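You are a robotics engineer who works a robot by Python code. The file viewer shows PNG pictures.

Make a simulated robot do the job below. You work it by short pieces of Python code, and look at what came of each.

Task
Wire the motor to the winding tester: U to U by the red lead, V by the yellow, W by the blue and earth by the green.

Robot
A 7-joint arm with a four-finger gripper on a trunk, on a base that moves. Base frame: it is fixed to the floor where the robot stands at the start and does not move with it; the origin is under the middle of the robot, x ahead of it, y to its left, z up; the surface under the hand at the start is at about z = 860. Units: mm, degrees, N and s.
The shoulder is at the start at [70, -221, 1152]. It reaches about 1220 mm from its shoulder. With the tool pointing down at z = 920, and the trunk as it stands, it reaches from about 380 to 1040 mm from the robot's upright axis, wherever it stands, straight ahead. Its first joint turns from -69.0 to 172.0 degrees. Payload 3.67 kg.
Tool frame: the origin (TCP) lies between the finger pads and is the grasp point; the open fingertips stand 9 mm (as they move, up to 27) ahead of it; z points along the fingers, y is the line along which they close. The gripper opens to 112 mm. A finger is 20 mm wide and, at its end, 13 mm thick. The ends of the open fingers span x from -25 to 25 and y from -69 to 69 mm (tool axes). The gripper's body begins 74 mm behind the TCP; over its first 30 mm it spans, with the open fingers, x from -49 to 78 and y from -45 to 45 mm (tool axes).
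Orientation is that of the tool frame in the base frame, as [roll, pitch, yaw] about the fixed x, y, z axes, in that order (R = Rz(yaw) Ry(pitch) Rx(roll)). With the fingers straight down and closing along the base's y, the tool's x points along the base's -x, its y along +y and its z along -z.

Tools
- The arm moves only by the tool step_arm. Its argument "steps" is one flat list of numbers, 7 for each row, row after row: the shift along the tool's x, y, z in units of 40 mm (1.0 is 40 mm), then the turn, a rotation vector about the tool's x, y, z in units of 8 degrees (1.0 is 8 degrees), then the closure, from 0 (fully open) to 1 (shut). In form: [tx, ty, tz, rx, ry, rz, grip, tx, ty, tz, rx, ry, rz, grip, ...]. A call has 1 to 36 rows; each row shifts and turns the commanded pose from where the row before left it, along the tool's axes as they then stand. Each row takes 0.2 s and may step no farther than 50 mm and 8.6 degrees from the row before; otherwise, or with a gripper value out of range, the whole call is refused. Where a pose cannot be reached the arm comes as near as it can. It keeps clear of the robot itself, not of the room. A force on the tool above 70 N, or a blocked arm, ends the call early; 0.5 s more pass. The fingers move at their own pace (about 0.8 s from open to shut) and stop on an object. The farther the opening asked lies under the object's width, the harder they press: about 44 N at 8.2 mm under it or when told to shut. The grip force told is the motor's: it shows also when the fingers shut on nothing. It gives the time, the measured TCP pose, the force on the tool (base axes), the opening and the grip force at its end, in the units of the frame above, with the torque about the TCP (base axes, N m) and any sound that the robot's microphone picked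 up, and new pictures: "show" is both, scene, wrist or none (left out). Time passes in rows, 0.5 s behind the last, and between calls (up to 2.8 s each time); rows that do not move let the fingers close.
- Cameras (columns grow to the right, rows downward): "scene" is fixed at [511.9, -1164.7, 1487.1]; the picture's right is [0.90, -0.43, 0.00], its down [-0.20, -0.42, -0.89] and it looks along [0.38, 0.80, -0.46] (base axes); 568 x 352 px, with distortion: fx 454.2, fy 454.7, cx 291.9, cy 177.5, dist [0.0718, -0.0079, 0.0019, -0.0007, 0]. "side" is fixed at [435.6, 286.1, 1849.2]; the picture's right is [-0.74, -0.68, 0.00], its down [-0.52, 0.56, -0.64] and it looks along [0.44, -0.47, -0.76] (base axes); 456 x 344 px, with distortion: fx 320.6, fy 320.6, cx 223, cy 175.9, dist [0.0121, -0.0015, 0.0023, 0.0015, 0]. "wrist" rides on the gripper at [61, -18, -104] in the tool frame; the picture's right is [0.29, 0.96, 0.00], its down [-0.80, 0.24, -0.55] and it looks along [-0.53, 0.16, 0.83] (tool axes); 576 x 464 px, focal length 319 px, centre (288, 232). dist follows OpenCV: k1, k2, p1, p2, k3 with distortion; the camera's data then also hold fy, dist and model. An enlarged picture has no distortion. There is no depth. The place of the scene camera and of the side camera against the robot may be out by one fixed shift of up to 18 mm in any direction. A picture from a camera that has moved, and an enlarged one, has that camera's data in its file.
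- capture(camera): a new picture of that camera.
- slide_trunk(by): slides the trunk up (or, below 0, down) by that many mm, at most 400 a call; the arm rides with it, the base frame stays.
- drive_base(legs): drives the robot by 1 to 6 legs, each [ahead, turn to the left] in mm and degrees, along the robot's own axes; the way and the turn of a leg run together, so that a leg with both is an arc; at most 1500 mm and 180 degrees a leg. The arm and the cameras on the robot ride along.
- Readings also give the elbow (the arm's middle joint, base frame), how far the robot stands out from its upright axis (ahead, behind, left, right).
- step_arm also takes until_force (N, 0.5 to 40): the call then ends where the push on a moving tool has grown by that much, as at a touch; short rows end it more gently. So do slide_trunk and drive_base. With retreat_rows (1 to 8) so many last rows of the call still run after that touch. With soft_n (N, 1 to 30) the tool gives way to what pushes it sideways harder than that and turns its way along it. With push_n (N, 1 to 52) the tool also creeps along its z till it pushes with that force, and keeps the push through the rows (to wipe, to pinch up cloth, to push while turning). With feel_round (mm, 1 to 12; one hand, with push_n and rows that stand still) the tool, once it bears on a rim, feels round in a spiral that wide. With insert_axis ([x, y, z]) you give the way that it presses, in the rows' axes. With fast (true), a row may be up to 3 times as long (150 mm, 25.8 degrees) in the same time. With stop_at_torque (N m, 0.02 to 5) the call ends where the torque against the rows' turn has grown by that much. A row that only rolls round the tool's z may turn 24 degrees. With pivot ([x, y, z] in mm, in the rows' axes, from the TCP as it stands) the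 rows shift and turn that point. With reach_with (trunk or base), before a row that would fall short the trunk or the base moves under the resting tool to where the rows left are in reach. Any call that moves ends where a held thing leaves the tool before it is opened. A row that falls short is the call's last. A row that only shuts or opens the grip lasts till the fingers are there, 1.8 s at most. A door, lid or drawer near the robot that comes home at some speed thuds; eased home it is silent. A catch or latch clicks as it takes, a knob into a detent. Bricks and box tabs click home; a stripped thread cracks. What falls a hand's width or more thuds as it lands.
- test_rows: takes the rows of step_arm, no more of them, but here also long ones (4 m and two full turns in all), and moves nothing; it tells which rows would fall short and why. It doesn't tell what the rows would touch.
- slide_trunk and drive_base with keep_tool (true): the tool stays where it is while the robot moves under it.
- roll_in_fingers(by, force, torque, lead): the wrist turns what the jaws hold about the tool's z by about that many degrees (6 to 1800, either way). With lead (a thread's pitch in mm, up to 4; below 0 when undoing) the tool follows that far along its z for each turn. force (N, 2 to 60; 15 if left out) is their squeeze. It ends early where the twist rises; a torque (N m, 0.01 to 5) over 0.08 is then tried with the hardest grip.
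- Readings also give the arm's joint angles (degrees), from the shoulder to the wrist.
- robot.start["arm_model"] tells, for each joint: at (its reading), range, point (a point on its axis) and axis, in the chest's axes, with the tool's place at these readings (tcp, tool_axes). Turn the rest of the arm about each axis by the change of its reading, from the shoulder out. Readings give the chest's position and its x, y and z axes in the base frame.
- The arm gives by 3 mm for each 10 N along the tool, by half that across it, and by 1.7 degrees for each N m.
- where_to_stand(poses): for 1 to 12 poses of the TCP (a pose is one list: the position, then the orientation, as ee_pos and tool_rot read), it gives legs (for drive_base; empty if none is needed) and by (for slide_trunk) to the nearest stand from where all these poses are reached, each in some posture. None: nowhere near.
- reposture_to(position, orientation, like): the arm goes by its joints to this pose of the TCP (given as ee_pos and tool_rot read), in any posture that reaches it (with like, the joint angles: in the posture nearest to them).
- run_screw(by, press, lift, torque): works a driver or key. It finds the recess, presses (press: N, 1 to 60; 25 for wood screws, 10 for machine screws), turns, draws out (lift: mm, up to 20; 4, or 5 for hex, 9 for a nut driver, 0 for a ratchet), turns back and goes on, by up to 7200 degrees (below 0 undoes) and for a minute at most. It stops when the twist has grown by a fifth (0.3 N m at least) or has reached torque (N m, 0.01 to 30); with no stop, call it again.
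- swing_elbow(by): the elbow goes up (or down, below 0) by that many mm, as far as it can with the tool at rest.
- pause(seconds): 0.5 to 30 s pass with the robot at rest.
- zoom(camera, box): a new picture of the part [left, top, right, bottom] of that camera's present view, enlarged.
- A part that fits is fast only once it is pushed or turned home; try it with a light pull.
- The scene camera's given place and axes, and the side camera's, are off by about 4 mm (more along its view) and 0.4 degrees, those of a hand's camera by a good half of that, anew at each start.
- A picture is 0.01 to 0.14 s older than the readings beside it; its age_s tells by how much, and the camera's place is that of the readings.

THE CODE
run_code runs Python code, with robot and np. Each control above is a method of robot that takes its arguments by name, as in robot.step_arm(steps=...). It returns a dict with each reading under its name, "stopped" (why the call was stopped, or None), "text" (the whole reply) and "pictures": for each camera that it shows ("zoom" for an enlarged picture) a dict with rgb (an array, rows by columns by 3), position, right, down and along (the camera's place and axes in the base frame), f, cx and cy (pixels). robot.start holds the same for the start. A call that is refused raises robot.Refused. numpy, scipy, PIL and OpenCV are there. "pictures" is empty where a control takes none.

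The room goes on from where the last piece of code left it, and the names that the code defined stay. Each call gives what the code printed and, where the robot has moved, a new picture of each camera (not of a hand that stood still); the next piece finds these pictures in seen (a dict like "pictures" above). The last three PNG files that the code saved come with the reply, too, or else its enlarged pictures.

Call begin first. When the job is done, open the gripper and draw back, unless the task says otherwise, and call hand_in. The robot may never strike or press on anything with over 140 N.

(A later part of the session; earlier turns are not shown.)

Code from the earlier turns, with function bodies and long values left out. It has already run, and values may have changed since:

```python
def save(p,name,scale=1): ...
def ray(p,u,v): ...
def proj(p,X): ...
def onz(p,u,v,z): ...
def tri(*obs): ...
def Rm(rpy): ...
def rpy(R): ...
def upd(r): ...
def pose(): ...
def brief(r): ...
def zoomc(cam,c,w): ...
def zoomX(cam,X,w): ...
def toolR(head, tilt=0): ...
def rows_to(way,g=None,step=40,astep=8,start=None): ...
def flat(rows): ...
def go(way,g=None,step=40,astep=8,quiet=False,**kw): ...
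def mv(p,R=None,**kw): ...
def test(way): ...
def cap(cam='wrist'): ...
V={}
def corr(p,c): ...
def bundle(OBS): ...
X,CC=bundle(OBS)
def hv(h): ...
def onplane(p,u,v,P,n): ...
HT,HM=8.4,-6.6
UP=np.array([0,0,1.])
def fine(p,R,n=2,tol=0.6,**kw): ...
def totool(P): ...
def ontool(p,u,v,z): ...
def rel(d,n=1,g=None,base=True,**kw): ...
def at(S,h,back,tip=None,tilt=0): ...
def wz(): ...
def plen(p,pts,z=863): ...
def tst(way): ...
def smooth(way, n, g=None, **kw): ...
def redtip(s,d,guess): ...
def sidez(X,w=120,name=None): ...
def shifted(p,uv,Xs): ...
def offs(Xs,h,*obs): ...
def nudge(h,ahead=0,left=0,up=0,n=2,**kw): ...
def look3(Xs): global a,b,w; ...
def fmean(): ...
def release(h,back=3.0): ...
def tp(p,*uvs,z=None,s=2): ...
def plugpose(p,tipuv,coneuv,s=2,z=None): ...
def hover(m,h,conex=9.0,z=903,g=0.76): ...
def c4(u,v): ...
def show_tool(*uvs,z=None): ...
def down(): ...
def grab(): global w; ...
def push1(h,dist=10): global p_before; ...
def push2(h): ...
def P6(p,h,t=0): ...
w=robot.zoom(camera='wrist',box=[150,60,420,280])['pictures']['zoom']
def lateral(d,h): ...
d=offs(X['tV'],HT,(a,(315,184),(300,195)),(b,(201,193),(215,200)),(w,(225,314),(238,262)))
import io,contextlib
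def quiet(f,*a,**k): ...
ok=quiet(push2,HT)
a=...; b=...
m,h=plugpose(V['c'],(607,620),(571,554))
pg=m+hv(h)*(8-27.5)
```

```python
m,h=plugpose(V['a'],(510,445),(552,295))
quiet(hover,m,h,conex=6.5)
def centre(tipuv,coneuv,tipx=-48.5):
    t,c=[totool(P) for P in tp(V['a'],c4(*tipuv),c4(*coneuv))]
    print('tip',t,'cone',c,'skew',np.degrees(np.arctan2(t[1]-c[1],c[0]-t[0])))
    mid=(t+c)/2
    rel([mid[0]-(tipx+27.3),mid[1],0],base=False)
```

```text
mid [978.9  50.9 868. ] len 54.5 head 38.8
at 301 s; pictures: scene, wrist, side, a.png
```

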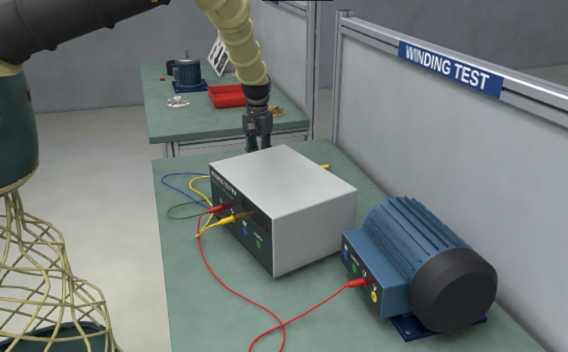

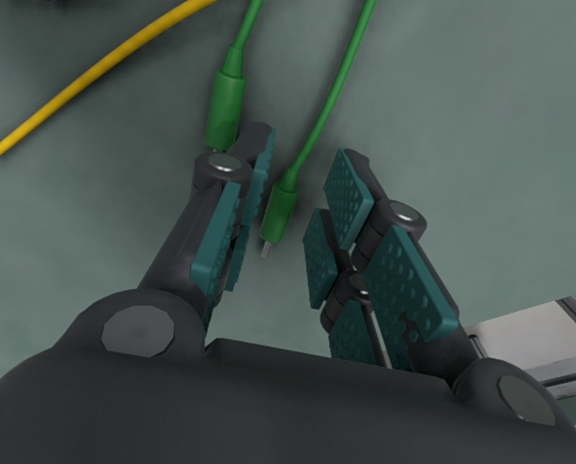

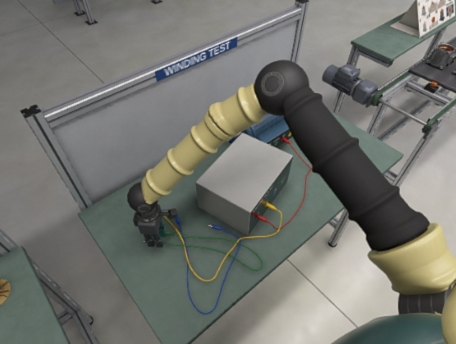

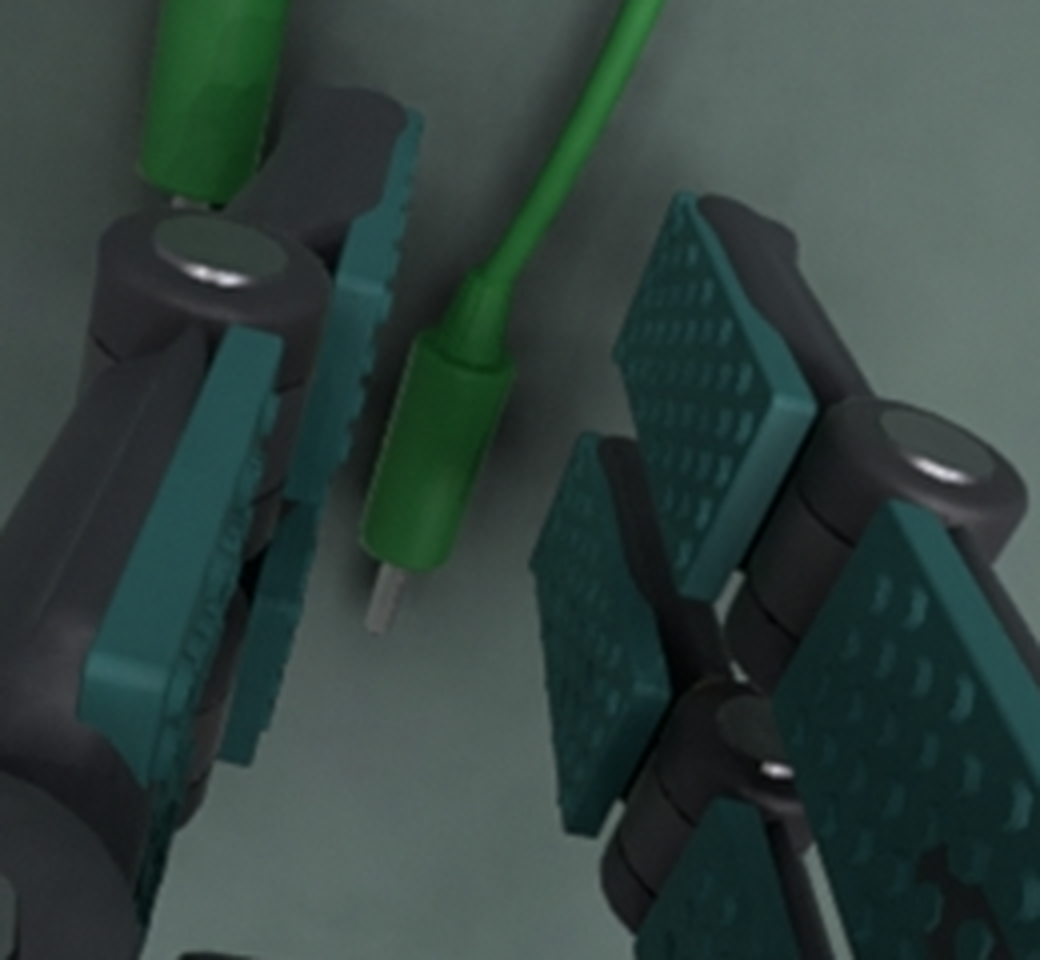

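```python
centre((378,626),(490,277));quiet(down);r=grab()
def lk(name=None):
    z=zoomc('side',(200,240),190);return z
smooth([([1000,60,1050],toolR(30))],14);b1=lk()
smooth([([1040,70,1200],toolR(25))],14);b2=lk()
```

```text
tip [-48.   -1.1  36.8] cone [ 6.2 -1.4 36.7] skew 0.3230093863167029
t 301.7 pos [964.5, 37.5, 905.0] rot [179.8, 0.1, -141.0] F [-0.5, -0.1, 0.4] T [-0.01, -0.04, 0.0] w 27.0 gf 0.1 stop None J [114.1, 14.6, 36.5, 94.8, -61.5, -45.1, 16.6]
t 304.5 pos [964.7, 36.9, 887.4] rot [179.9, 0.1, -141.0] F [-0.8, 0.6, 1.0] T [0.0, 0.02, 0.03] w 27.0 gf 0.0 stop stopped in row 7: the force on the tool changed by as much as was asked; the commanded pose now lies on the row's line, as far along as the tool got J [112.6, 14.1, 36.1, 94.0, -62.2, -44.2, 16.9]
t 305.5 pos [961.9, 36.8, 889.0] rot [-179.7, 0.4, -140.8] F [0.0, 0.2, 0.8] T [-0.01, -0.01, -0.01] w 12.7 gf 43.6 stop None J [113.1, 13.9, 35.8, 94.4, -62.6, -43.8, 17.5]
t 306.7 pos [963.2, 36.8, 922.6] rot [-179.7, 0.4, -141.0] F [-0.5, -0.5, -0.1] T [0.0, 0.01, 0.02] w 12.7 gf 43.7 stop None J [115.8, 14.6, 36.3, 95.6, -60.8, -45.4, 16.7]
t 310.1 pos [1000.6, 61.2, 1050.7] rot [180.0, -0.2, -149.8] F [-1.0, 0.0, -0.9] T [-0.01, -0.03, -0.01] w 12.7 gf 43.6 stop None J [122.0, 14.2, 41.3, 89.9, -51.8, -57.0, 18.8]
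t 313.2 pos [1042.0, 68.8, 1201.0] rot [179.8, -0.1, -155.3] F [0.9, -0.2, 0.5] T [-0.03, 0.0, -0.02] w 12.7 gf 44.3 stop None J [127.4, 13.3, 45.6, 79.6, -44.8, -70.1, 17.4]
at 313 s; pictures: scene, wrist, side, 357_zoom.png, 359_zoom.png, 361_zoom.png
```

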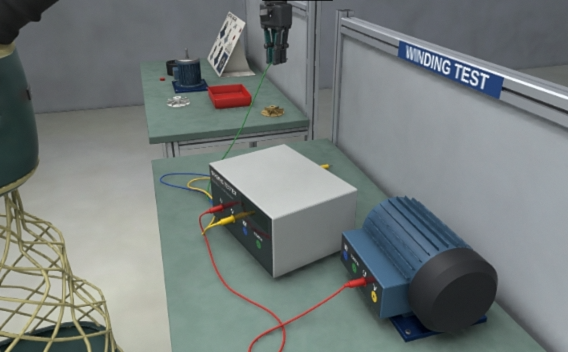

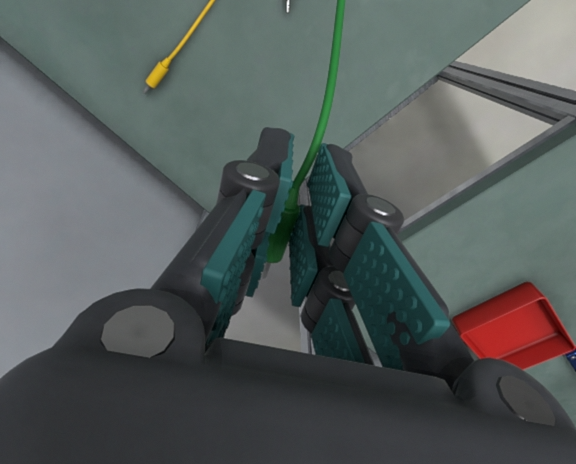

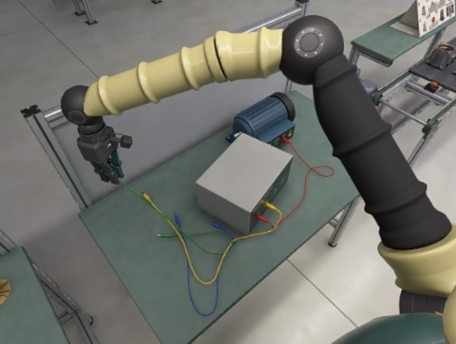

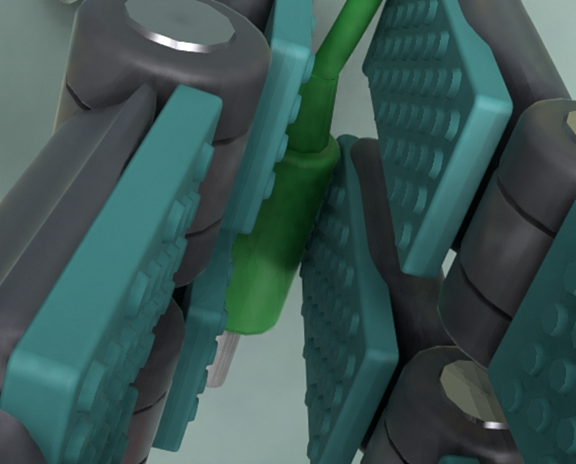

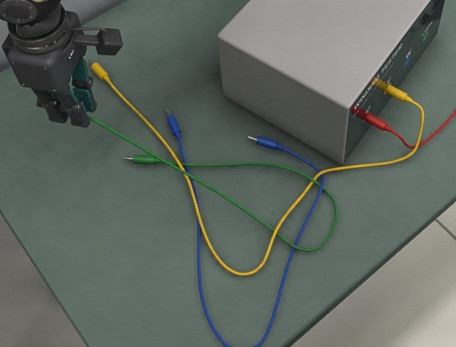

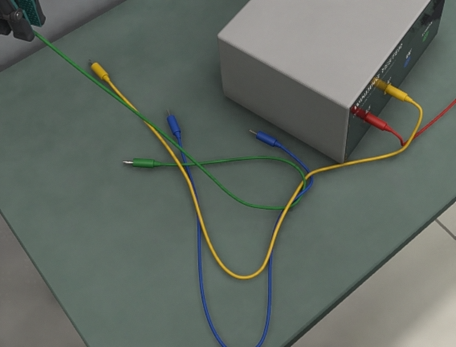

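```python
print(tst([([1030,70,1300],toolR(20)),([1000,60,1400],toolR(15)),([960,30,1500],toolR(10,10))]))
smooth([([1030,70,1300],toolR(20))],12);b1=lk()
smooth([([1000,60,1400],toolR(15))],12);b2=lk()
smooth([([960,30,1500],toolR(10,10))],12);b3=lk()
```

```text
every row is in reach
t 316.0 pos [1029.0, 70.9, 1298.4] rot [179.8, -0.1, -159.9] F [-0.3, 0.0, -1.2] T [0.03, -0.01, 0.02] w 12.7 gf 43.9 stop None J [133.2, 13.0, 46.9, 77.2, -40.8, -76.8, 20.3]
t 319.0 pos [1000.1, 59.0, 1400.1] rot [-179.9, 0.0, -165.1] F [0.4, 0.1, -0.2] T [-0.01, -0.02, 0.02] w 12.7 gf 44.0 stop None J [139.8, 13.8, 47.4, 75.8, -37.1, -83.6, 23.9]
t 321.8 pos [960.1, 32.1, 1499.9] rot [-179.7, 9.8, -169.7] F [-0.4, -0.4, -0.4] T [0.0, -0.01, 0.02] w 12.7 gf 43.8 stop None J [149.4, 18.1, 47.9, 80.5, -38.9, -81.4, 29.3]
at 322 s; pictures: scene, wrist, side, 365_zoom.png, 367_zoom.png, 369_zoom.png
```

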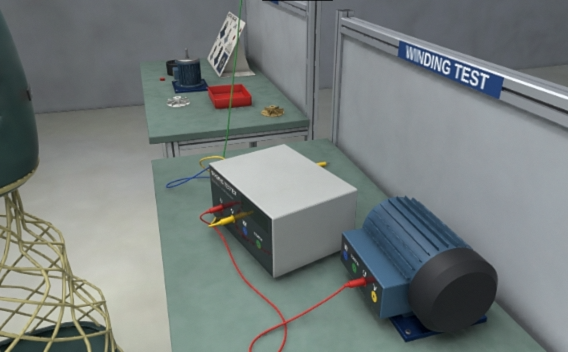

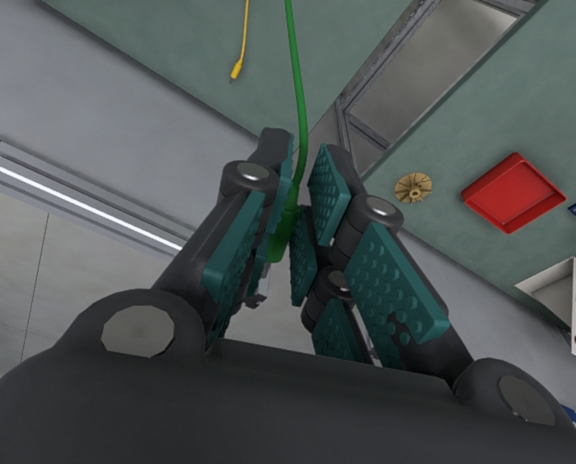

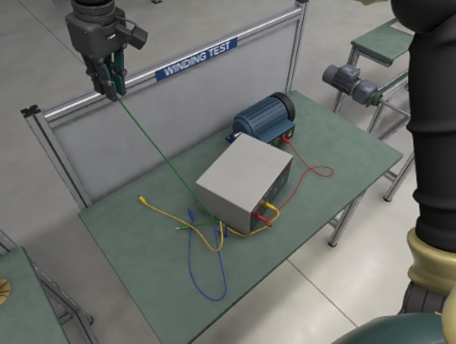

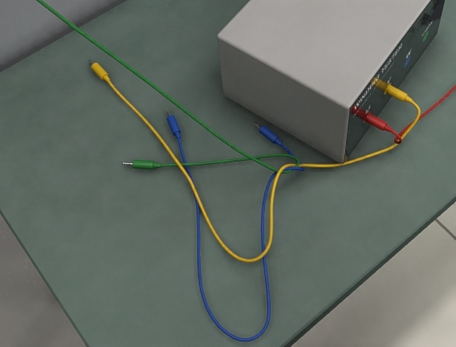

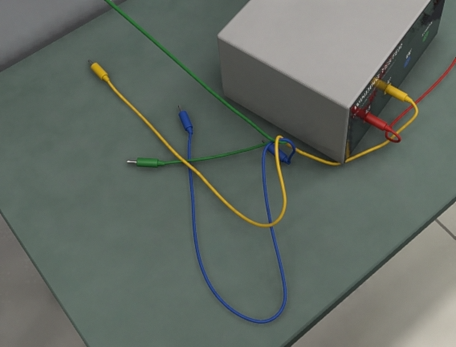

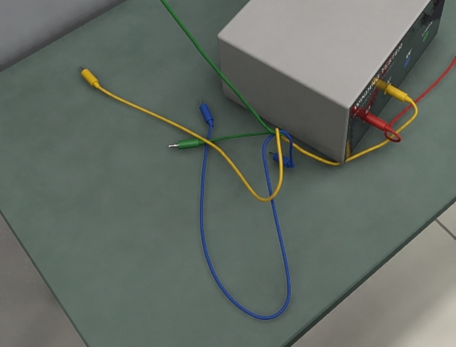

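```python
print(tst([([930,10,1580],toolR(10,15)),([900,0,1660],toolR(10,20)),([880,0,1720],toolR(10,25))]))
smooth([([930,10,1580],toolR(10,15))],12);b1=zoomc('side',(210,225),120)
smooth([([905,0,1650],toolR(10,20))],12);b2=zoomc('side',(210,225),120)
a=zoomc('scene',(220,160),150)
```

```text
every row is in reach
t 325.1 pos [929.2, 8.6, 1580.3] rot [179.6, 15.0, -170.2] F [-0.3, 0.4, -1.2] T [-0.01, -0.03, -0.01] w 12.7 gf 44.0 stop None J [155.1, 21.0, 49.1, 80.5, -39.3, -83.0, 29.1]
t 327.8 pos [903.8, -0.1, 1648.7] rot [-179.8, 20.4, -169.9] F [0.0, 0.0, -0.2] T [0.03, -0.01, -0.01] w 12.7 gf 43.9 stop None J [159.5, 21.4, 49.8, 78.4, -39.9, -84.2, 28.2]
at 328 s; pictures: scene, wrist, side, 373_zoom.png, 375_zoom.png, 376_zoom.png
```

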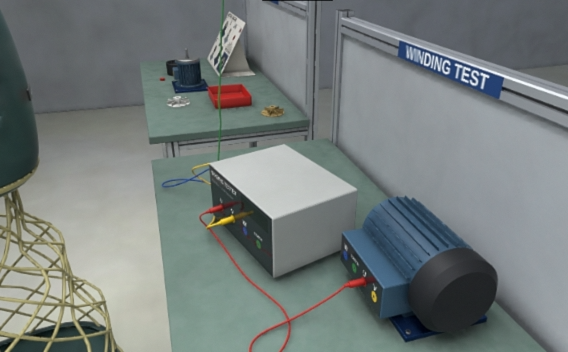

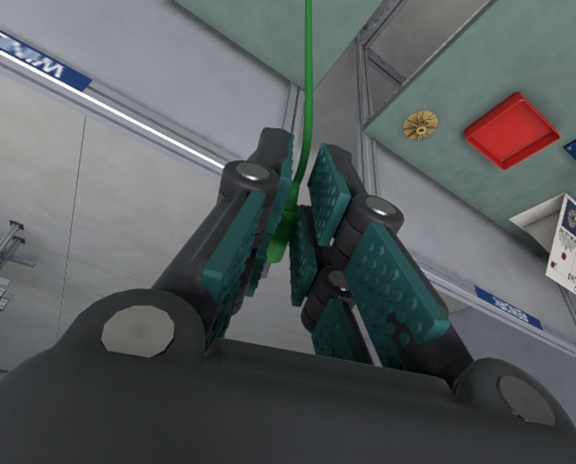

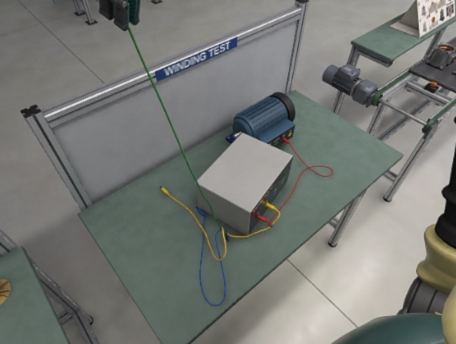

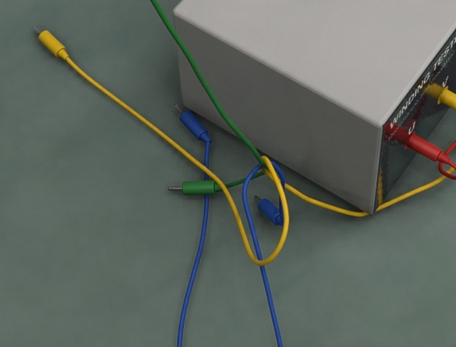

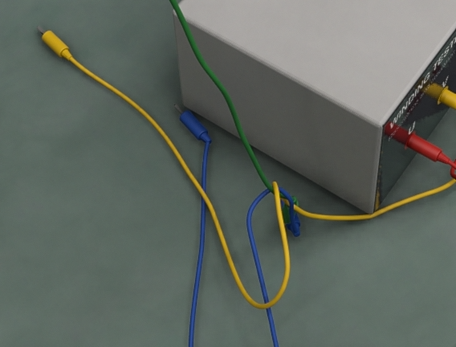

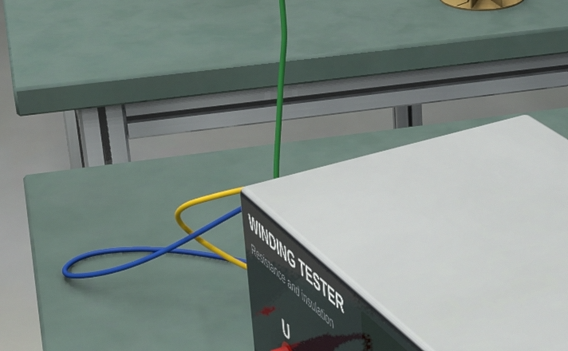

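```python
smooth([([890,30,1700],toolR(10,25))],10);b1=zoomc('side',(210,225),120)
r=upd(robot.slide_trunk(by=50));brief(r);b2=zoomc('side',(210,225),120)
a=zoomc('scene',(220,160),150)
```

```text
t 330.4 pos [891.6, 31.3, 1701.2] rot [-179.8, 24.5, -170.1] F [0.6, 0.2, 0.0] T [0.01, -0.01, -0.02] w 12.7 gf 43.7 stop None J [161.3, 18.7, 51.7, 74.7, -39.6, -84.5, 29.2]
t 332.7 pos [891.1, 31.4, 1750.8] rot [-179.8, 24.5, -170.1] F [-0.1, 0.5, -0.6] T [0.0, 0.02, -0.02] w 12.7 gf 43.8 stop None J [161.2, 18.9, 52.0, 74.9, -39.9, -84.6, 29.4]
at 334 s; pictures: scene, wrist, side, 379_zoom.png, 381_zoom.png, 382_zoom.png
```

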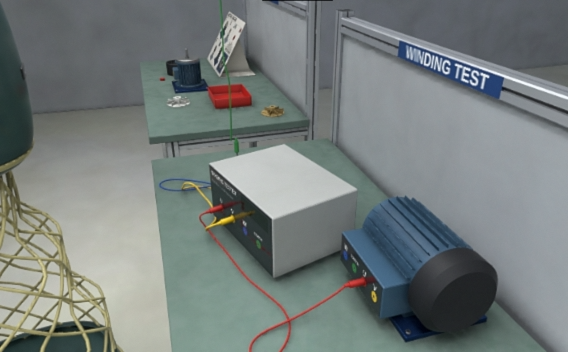

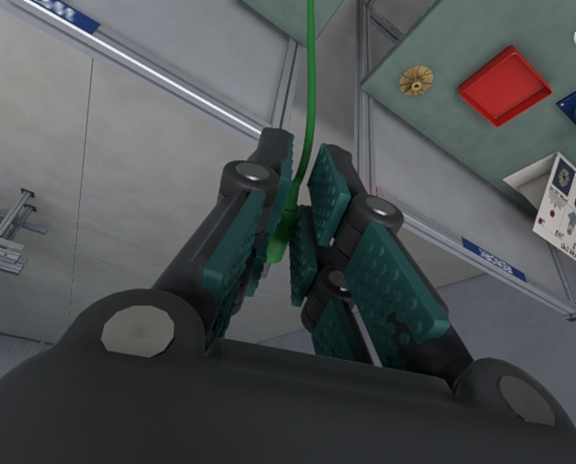

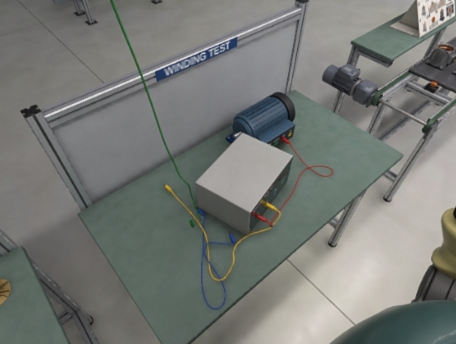

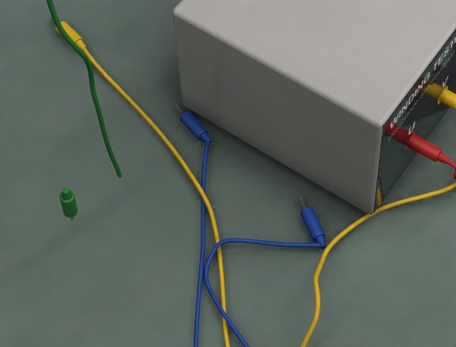

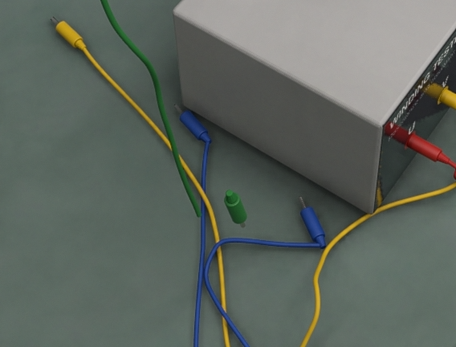

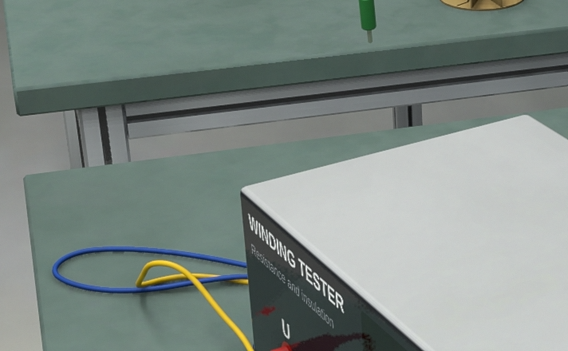

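```python
r=upd(robot.slide_trunk(by=60));brief(r)
r=upd(robot.pause(seconds=8))
w1=[([860,-300,1830],toolR(0,28)),([830,-600,1800],toolR(-10,32)),([850,-780,1690],toolR(-15,35))]
print(tst(w1))
s=cap('scene');d=cap('side');save(np.hstack([s['rgb'][:344],d['rgb']]),'k.png')
```

```text
t 339.4 pos [891.2, 31.3, 1810.5] rot [-179.8, 24.5, -170.1] F [0.8, 0.5, -0.9] T [0.01, -0.02, -0.02] w 12.7 gf 43.7 stop None J [161.2, 18.9, 52.0, 74.9, -39.9, -84.6, 29.4]
every row is in reach
at 350 s; pictures: scene, wrist, side, k.png
```

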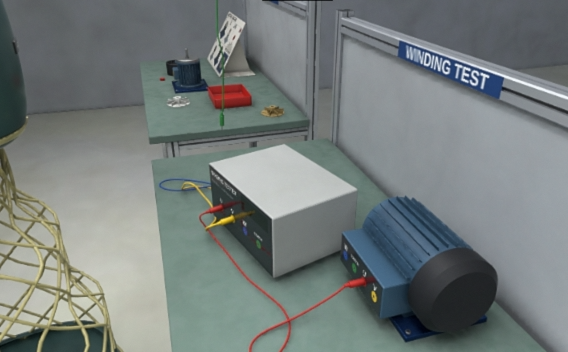

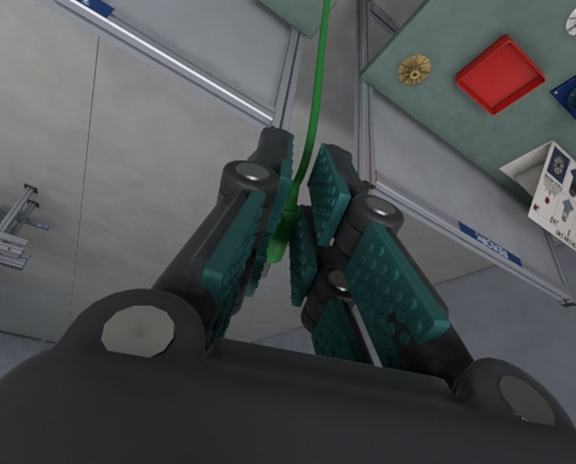

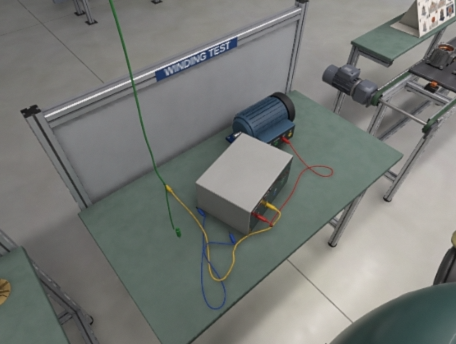

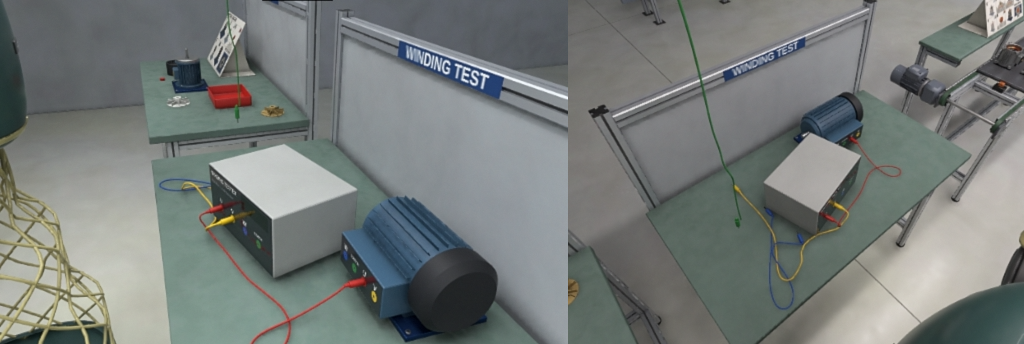

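```python
print(tri((seen['scene'],222,128),(seen['side'],178,238)))
smooth(w1[:2]+[([845,-760,1760],toolR(-15,35))],36)
smooth([([850,-780,1675],toolR(-15,35))],12)
r=upd(robot.pause(seconds=3))
b1=sidez([760,-740,900],150)
```

```text
(array([ 855.5,   29.5, 1005.6]), array([2.8, 2.8]))
t 361.9 pos [845.2, -755.6, 1761.4] rot [179.9, 35.5, 165.3] F [-0.3, -0.3, 0.3] T [0.0, 0.03, 0.0] w 12.7 gf 43.7 stop None J [161.1, 59.0, 50.0, 52.9, -79.8, -92.8, -1.5]
t 365.1 pos [849.0, -784.3, 1672.0] rot [179.8, 35.0, 164.5] F [0.3, 0.4, 0.2] T [0.01, 0.0, -0.02] w 12.7 gf 43.6 stop None J [160.2, 67.1, 51.5, 62.5, -85.2, -90.5, 2.1]
at 370 s; pictures: scene, wrist, side, 393_zoom.png
```

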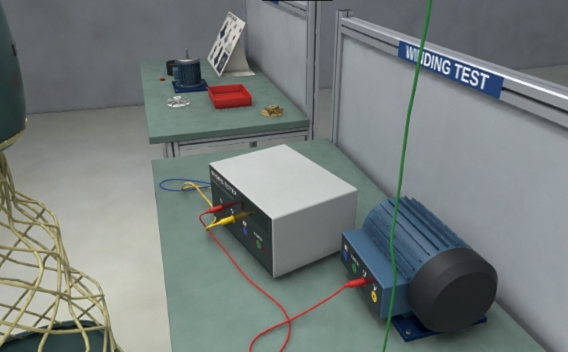

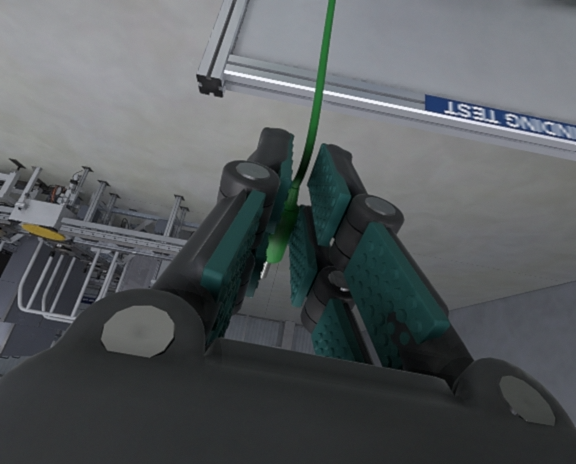

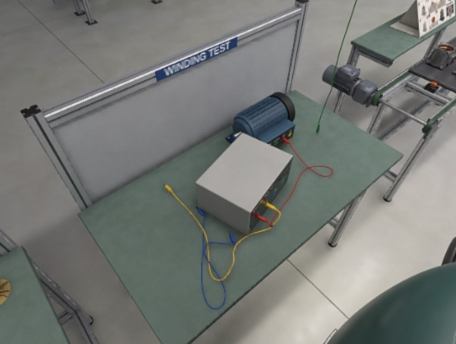

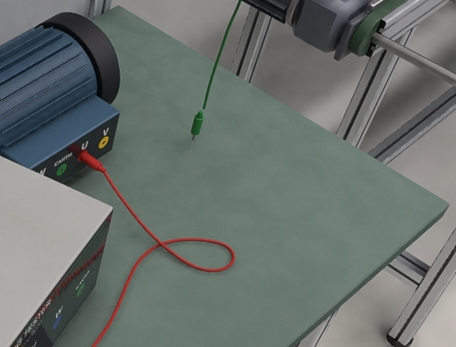

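```python
w1=[([835,-782,1630],None),([790,-775,1580],None),([740,-760,1510],toolR(-10,30))]
print(tst(w1));smooth(w1,28);b1=sidez([760,-700,900],150)
w1=[([850,-650,1380],toolR(0,15)),([860,-590,1290],toolR(5,8))]
print(tst(w1));smooth(w1,22);b2=sidez([760,-700,900],150)
```

```text
every row is in reach
t 380.6 pos [742.2, -764.4, 1509.6] rot [-179.9, 29.9, 169.8] F [-1.3, 0.0, -0.1] T [0.01, 0.05, -0.03] w 12.7 gf 44.3 stop None J [157.4, 90.5, 64.9, 89.8, -96.8, -102.4, 5.1]
every row is in reach
t 386.6 pos [858.6, -592.5, 1287.6] rot [179.7, 8.2, -174.9] F [0.0, 0.2, -1.0] T [-0.03, -0.01, 0.03] w 12.7 gf 43.5 stop None J [133.9, 80.7, 54.2, 92.2, -83.7, -89.4, 3.8]
at 387 s; pictures: scene, wrist, side, 397_zoom.png, 400_zoom.png
```

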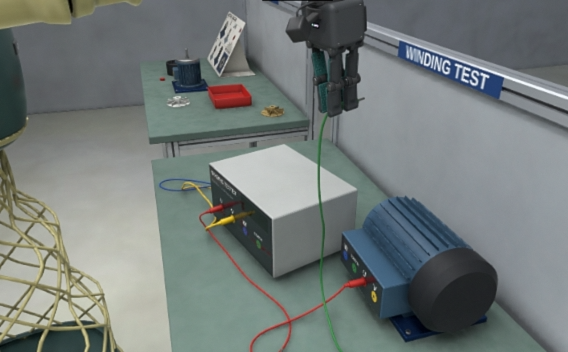

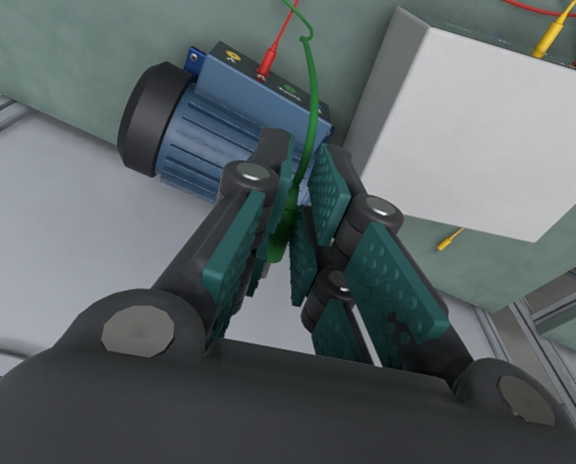

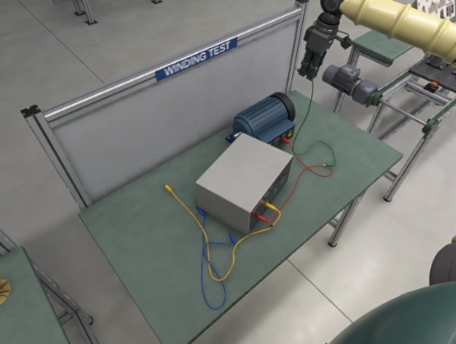

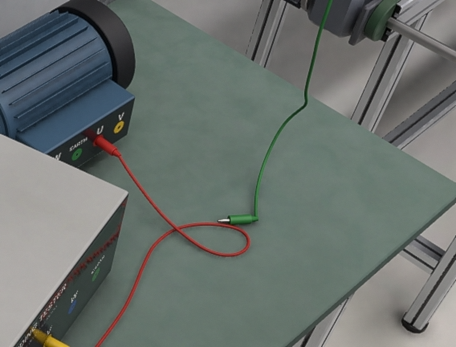

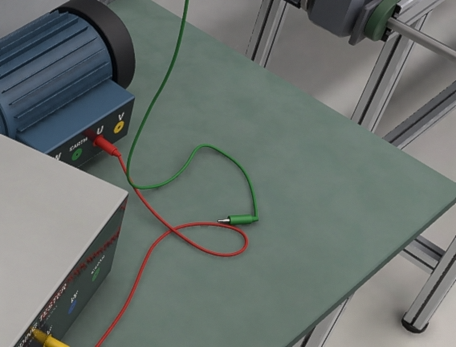

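```python
print(onz(b2,240,219,866),onz(b2,258,217,866),onz(b2,220,221,866),onz(b2,205,147,862))
w1=[([860,-760,1430],toolR(-20,20)),([850,-900,1480],toolR(-40,25))]
print(tst(w1+[([870,-960,1480],None)]));smooth(w1,22);b1=sidez([760,-720,900],150)
```

```text
[ 715.2 -666.7  866. ] [ 699.2 -686.4  866. ] [ 733.1 -645.2  866. ] [ 826.8 -760.   862. ]
every row is in reach
t 391.7 pos [850.1, -900.9, 1484.4] rot [-179.7, 25.1, 139.9] F [-0.8, 0.4, 0.0] T [-0.01, -0.01, -0.02] w 12.7 gf 43.7 stop None J [144.8, 73.3, 57.1, 60.6, -99.3, -90.6, 19.9]
at 393 s; pictures: scene, wrist, side, 404_zoom.png
```

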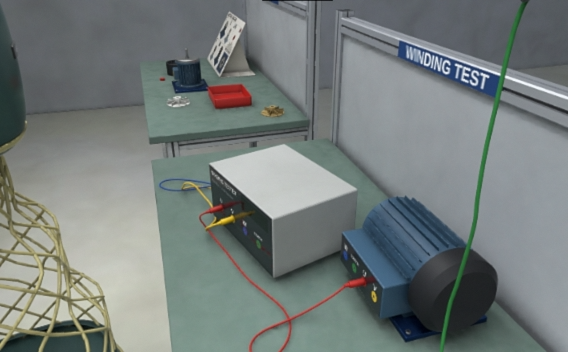

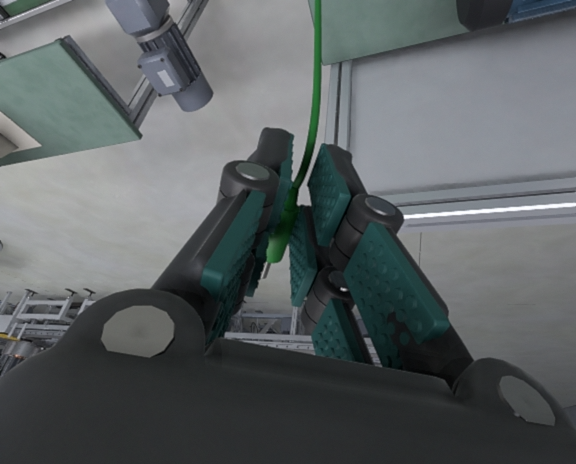

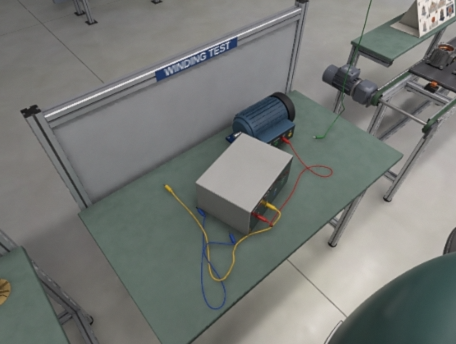

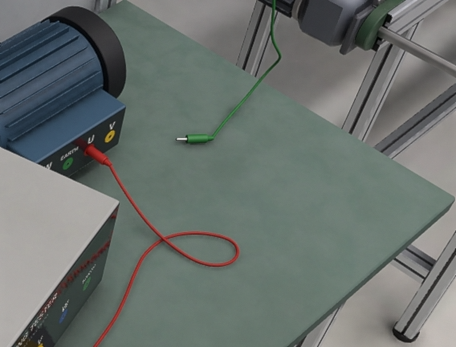

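```python
w1=[([830,-880,1440],toolR(-30,22)),([790,-850,1380],toolR(-20,18))]
print(tst(w1));smooth(w1,22);b1=sidez([760,-720,900],150)
w1=[([740,-760,1290],toolR(-10,10))]
print(tst(w1));smooth(w1,16);b2=sidez([760,-720,900],150)
```

```text
every row is in reach
t 399.5 pos [790.8, -846.0, 1379.4] rot [179.9, 18.0, 160.1] F [-0.4, 0.5, -0.4] T [-0.02, -0.02, 0.0] w 12.7 gf 43.7 stop None J [147.7, 86.4, 57.4, 78.4, -97.4, -96.8, 7.5]
every row is in reach
t 403.7 pos [739.9, -761.8, 1290.5] rot [-179.7, 10.0, 170.2] F [0.0, -0.4, -0.6] T [-0.02, -0.03, -0.01] w 12.7 gf 44.0 stop None J [144.9, 95.7, 57.2, 93.3, -97.4, -102.2, 6.0]
at 404 s; pictures: scene, wrist, side, 408_zoom.png, 411_zoom.png
```

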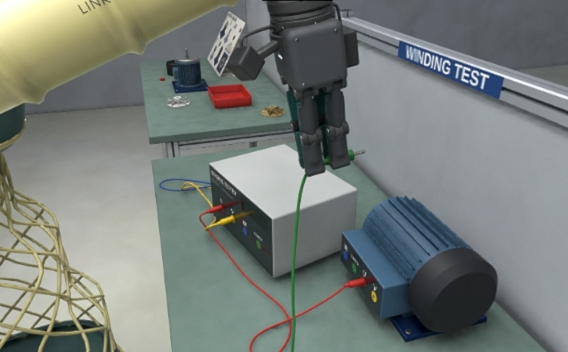

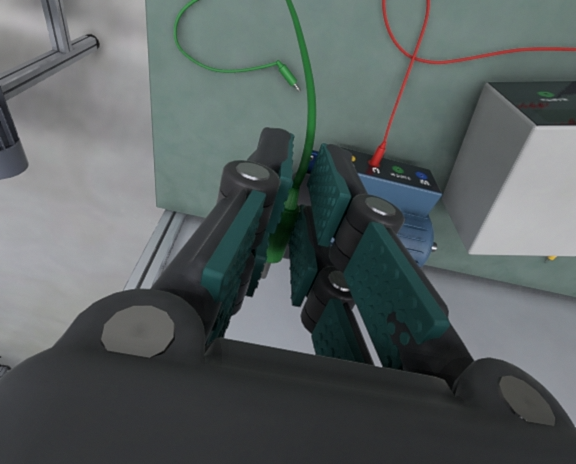

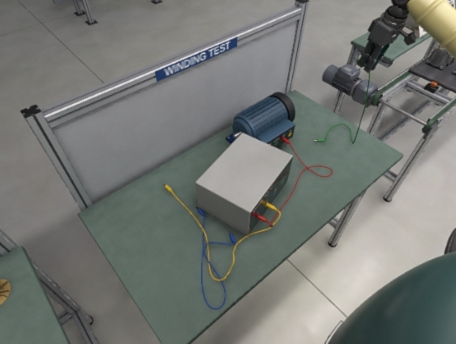

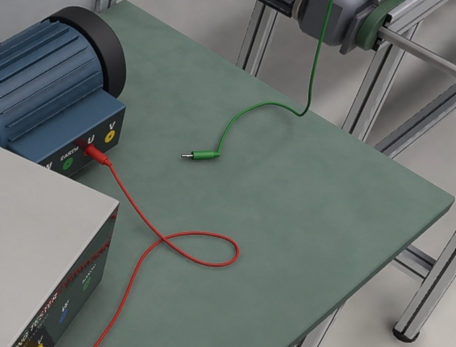

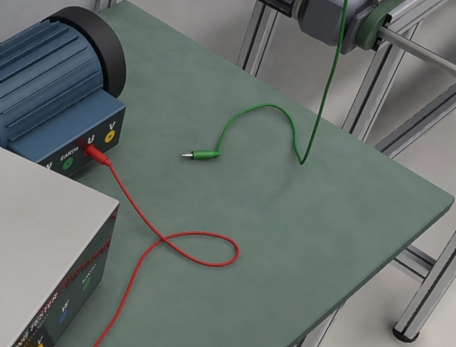

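```python
TIP=np.array([-48,0,22.0])
p1,R1=at(X['tE'],HT,35)
w1=[([700,-580,1090],toolR(5,0)),(p1+UP*50,R1),(p1+UP*2,R1)]
print(tst(w1));r=smooth(w1,34);print(r['elbow'])
rel([0,0,0],n=2)
quiet(fine,*at(X['tE'],HT,10),n=1)
rel([0,0,0],n=2)
look3(X['tE'])
```

```text
every row is in reach
t 411.6 pos [697.7, -433.6, 946.6] rot [179.6, -0.2, -172.0] F [-0.8, -0.1, 0.0] T [-0.01, -0.01, 0.0] w 12.7 gf 43.7 stop None J [122.9, 85.8, 29.0, 118.3, -101.6, -64.3, 24.9]
[319.8, -637.7, 1383.2]
t 412.0 pos [696.1, -432.0, 946.2] rot [179.6, -0.4, -171.8] F [-0.1, 0.5, -0.1] T [-0.01, 0.02, -0.04] w 12.7 gf 43.6 stop None J [122.8, 85.8, 29.0, 118.4, -101.7, -64.3, 25.0]

t 414.1 pos [723.1, -432.1, 944.6] rot [-179.8, -0.3, -171.5] F [0.1, 1.1, 0.5] T [-0.01, 0.0, 0.01] w 12.7 gf 43.8 stop None J [121.3, 80.6, 28.8, 115.6, -99.4, -61.1, 25.3]
at 414 s; pictures: scene, wrist, side, 419_zoom.png, 420_zoom.png, 421_zoom.png
```

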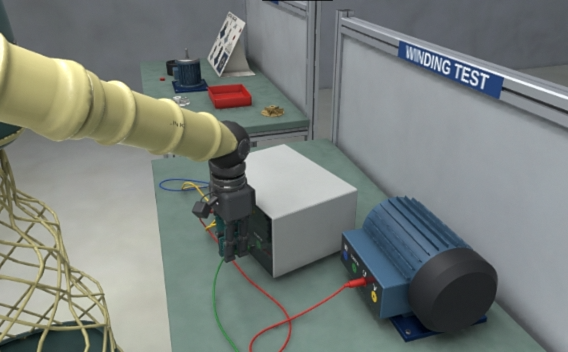

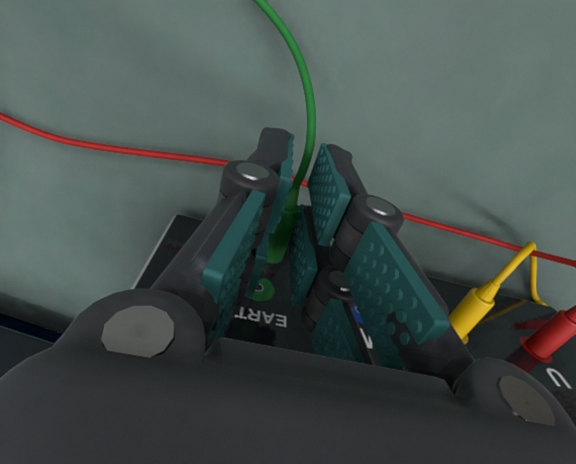

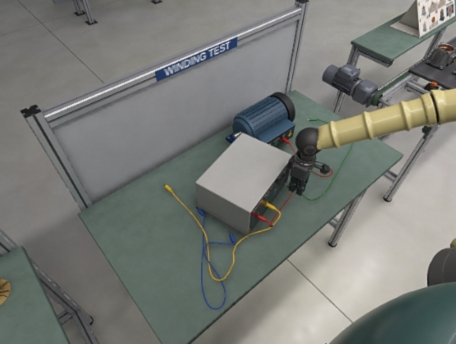

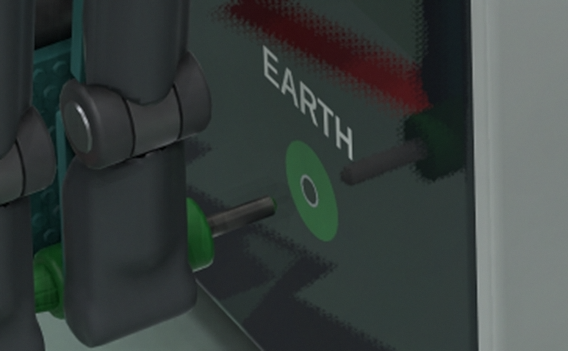

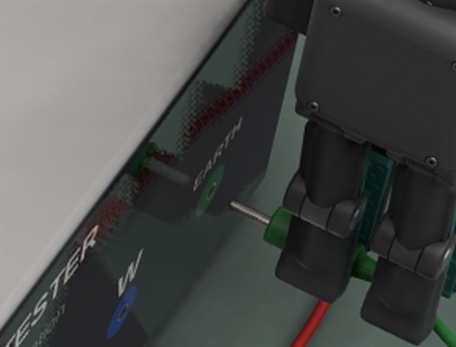

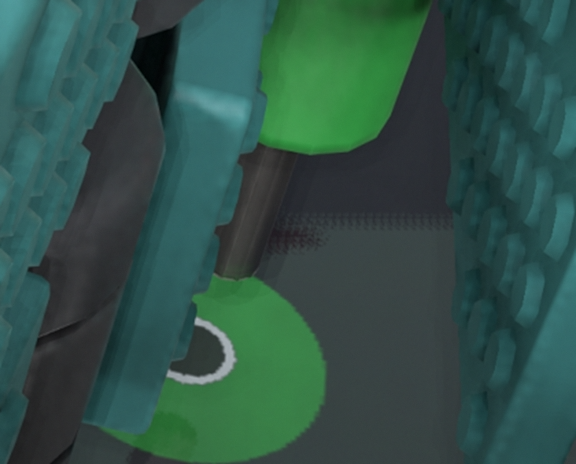

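```python
d=offs(X['tE'],HT,(a,(309,191),(273,205)),(b,(209,191),(232,204)),(w,(187,350),(235,266)))
rel(d-hv(HT)*3,n=3);rel([0,0,0],n=2)
look3(X['tE'])
```

```text
ahead,left,up: [ 8.  -0.6  0.1] res [0.8 0.7 0.6] tip in tool [-50.1   0.2  22.6]
t 415.0 pos [728.1, -431.1, 945.6] rot [-179.8, -0.3, -171.5] F [0.6, 0.6, -0.2] T [-0.01, 0.02, -0.01] w 12.7 gf 43.9 stop None J [121.0, 79.8, 28.9, 115.1, -98.8, -60.6, 25.3]
t 415.5 pos [728.2, -431.1, 945.6] rot [-179.8, -0.3, -171.5] F [-0.9, -0.2, 0.0] T [0.01, 0.0, -0.01] w 12.7 gf 43.9 stop None J [121.0, 79.8, 28.9, 115.1, -98.8, -60.6, 25.3]
at 416 s; pictures: scene, wrist, side, 425_zoom.png, 426_zoom.png, 427_zoom.png
```

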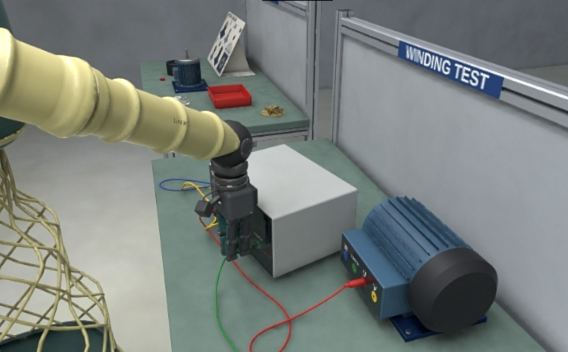

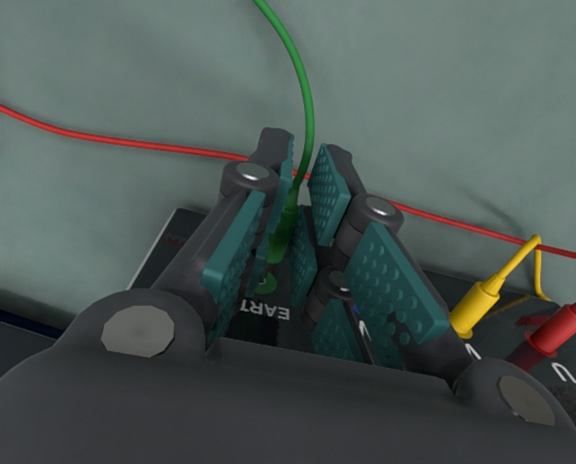

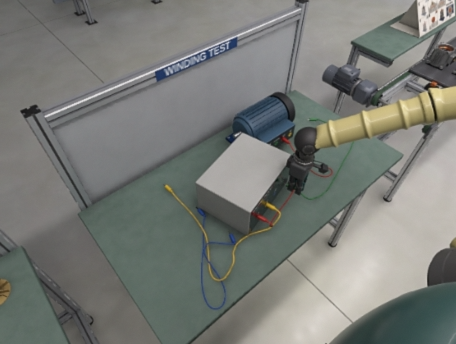

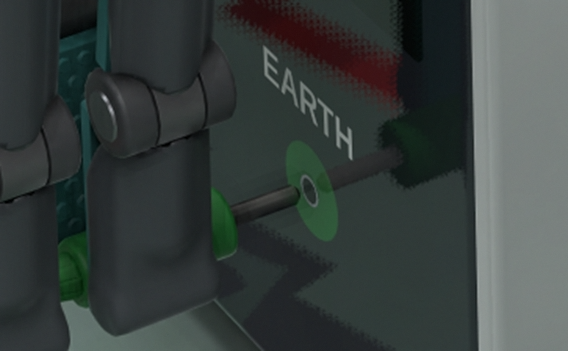

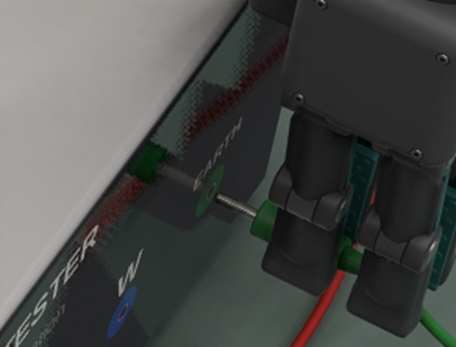

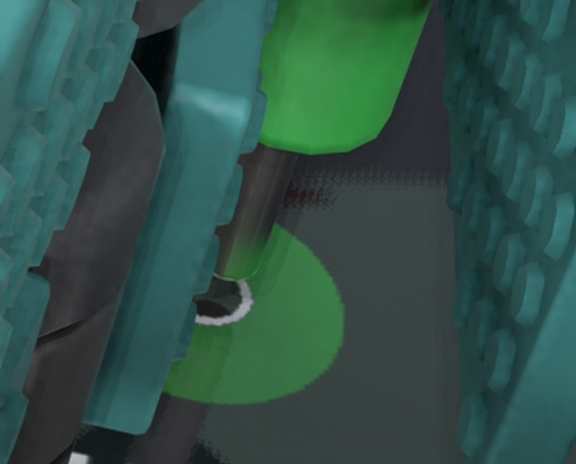

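```python
d=offs(X['tE'],HT,(a,(309,191),(297,196)),(b,(209,191),(218,197)),(w,(206,293),(235,266)))
quiet(lateral,d,HT)
push1(HT,10)
look3(X['tE'])
```

```text
ahead,left,up: [ 2.9 -0.6  0.1] res [0.7 0.7 0.6] tip in tool [-49.9  -0.1  23.6]

t 418.4 pos [738.7, -431.1, 944.2] rot [-179.9, -0.4, -171.7] F [-3.4, -0.4, 2.1] T [0.04, -0.02, 0.06] w 12.7 gf 43.6 stop None J [120.2, 78.6, 29.8, 114.1, -97.6, -60.2, 25.3]
advance 10.166950197201098 False
at 418 s; pictures: scene, wrist, side, 432_zoom.png, 433_zoom.png, 434_zoom.png
```

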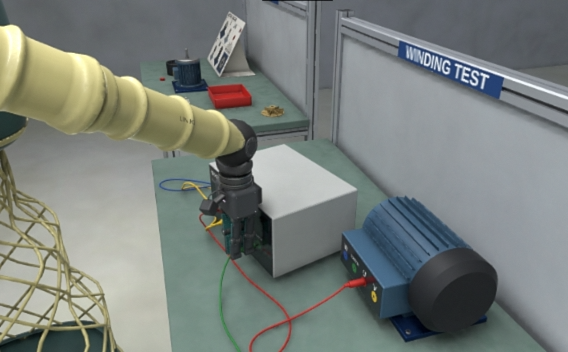

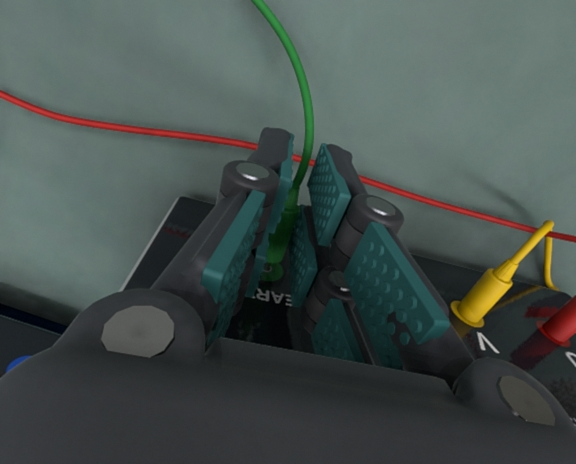

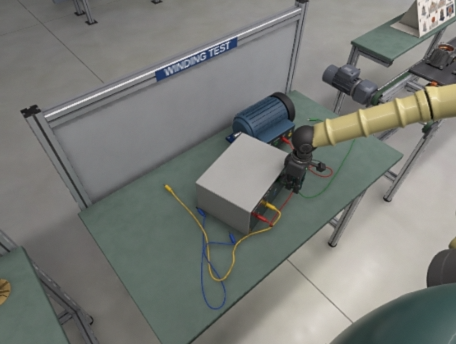

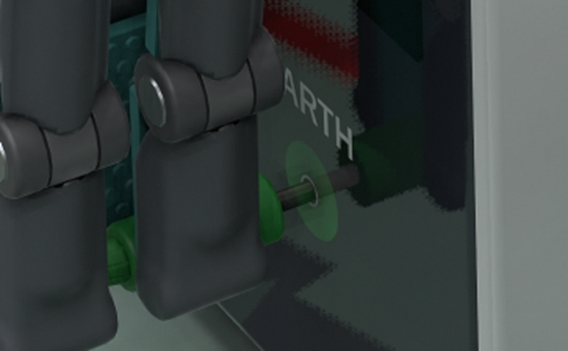

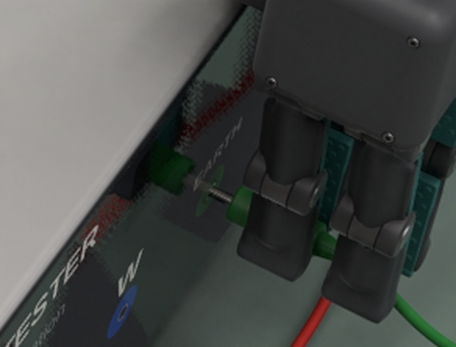

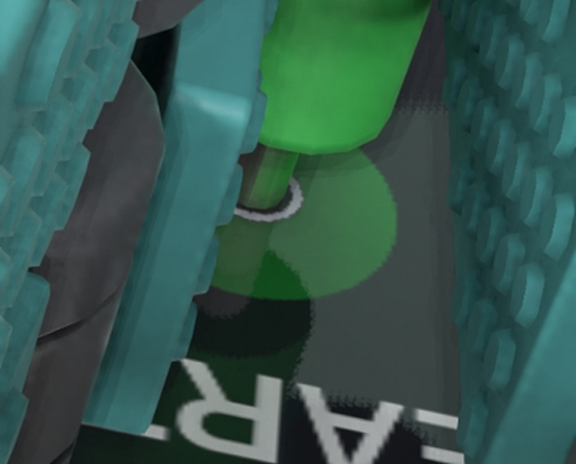

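```python
ok=quiet(push2,HT)
if ok:
    quiet(release,HT)
    a=zoomX('scene',X['tW']-hv(HT)*20,110);save(a,'a.png')
    w1=[([700,-430,1090],None),([760,-60,1100],toolR(-10)),([790,-20,1040],toolR(-15))]
    print(tst(w1));r=go(w1,g=0.0);print(r['elbow']);rel([0,0,0],n=2)
    r=upd(robot.slide_trunk(by=-110,keep_tool=True));brief(r);print(r['elbow'])
    V['c']=cap();save(V['c'],'c.png',2)
    b=zoomc('side',(215,250),150);save(b,'b.png',2)
```

```text
advance 14.1 F 9.6 False
advance 18.4 F 9.7 : snap
advance 18.5 F 14.7 False
axial -15.4 [ 746.9 -429.9  944.1]
axial -12.9 [ 746.9 -429.8  944.1]
axial -7.4 [ 746.8 -429.8  943.9]
axial -1.0 [ 746.8 -430.1  943.9]
axial -0.4 [ 746.8 -430.1  943.9]
axial 1.7 [ 746.7 -430.1  943.6]
every row is in reach
t 434.8 pos [790.1, -18.9, 1038.3] rot [179.9, 0.1, 165.3] F [0.9, 0.1, 0.9] T [0.01, -0.02, 0.0] w 111.6 gf 0.0 stop None J [110.5, 35.9, 49.6, 122.0, -90.0, -57.9, 94.0]
[677.2, -408.7, 1515.5]
t 435.9 pos [788.5, -17.8, 1039.9] rot [179.9, 0.0, 165.3] F [-0.4, -0.8, 0.2] T [0.0, -0.01, 0.02] w 111.6 gf 0.0 stop None J [110.6, 36.0, 49.6, 122.1, -89.9, -57.9, 94.1]
t 438.2 pos [787.6, -18.3, 1039.7] rot [-180.0, 0.0, 165.3] F [-0.2, -0.2, 0.8] T [-0.01, -0.02, 0.02] w 111.6 gf 0.0 stop None J [118.8, 39.0, 54.5, 124.1, -79.6, -64.9, 89.6]
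[637.8, -429.4, 1456.2]
at 438 s; pictures: scene, wrist, side, a.png, c.png, b.png
```

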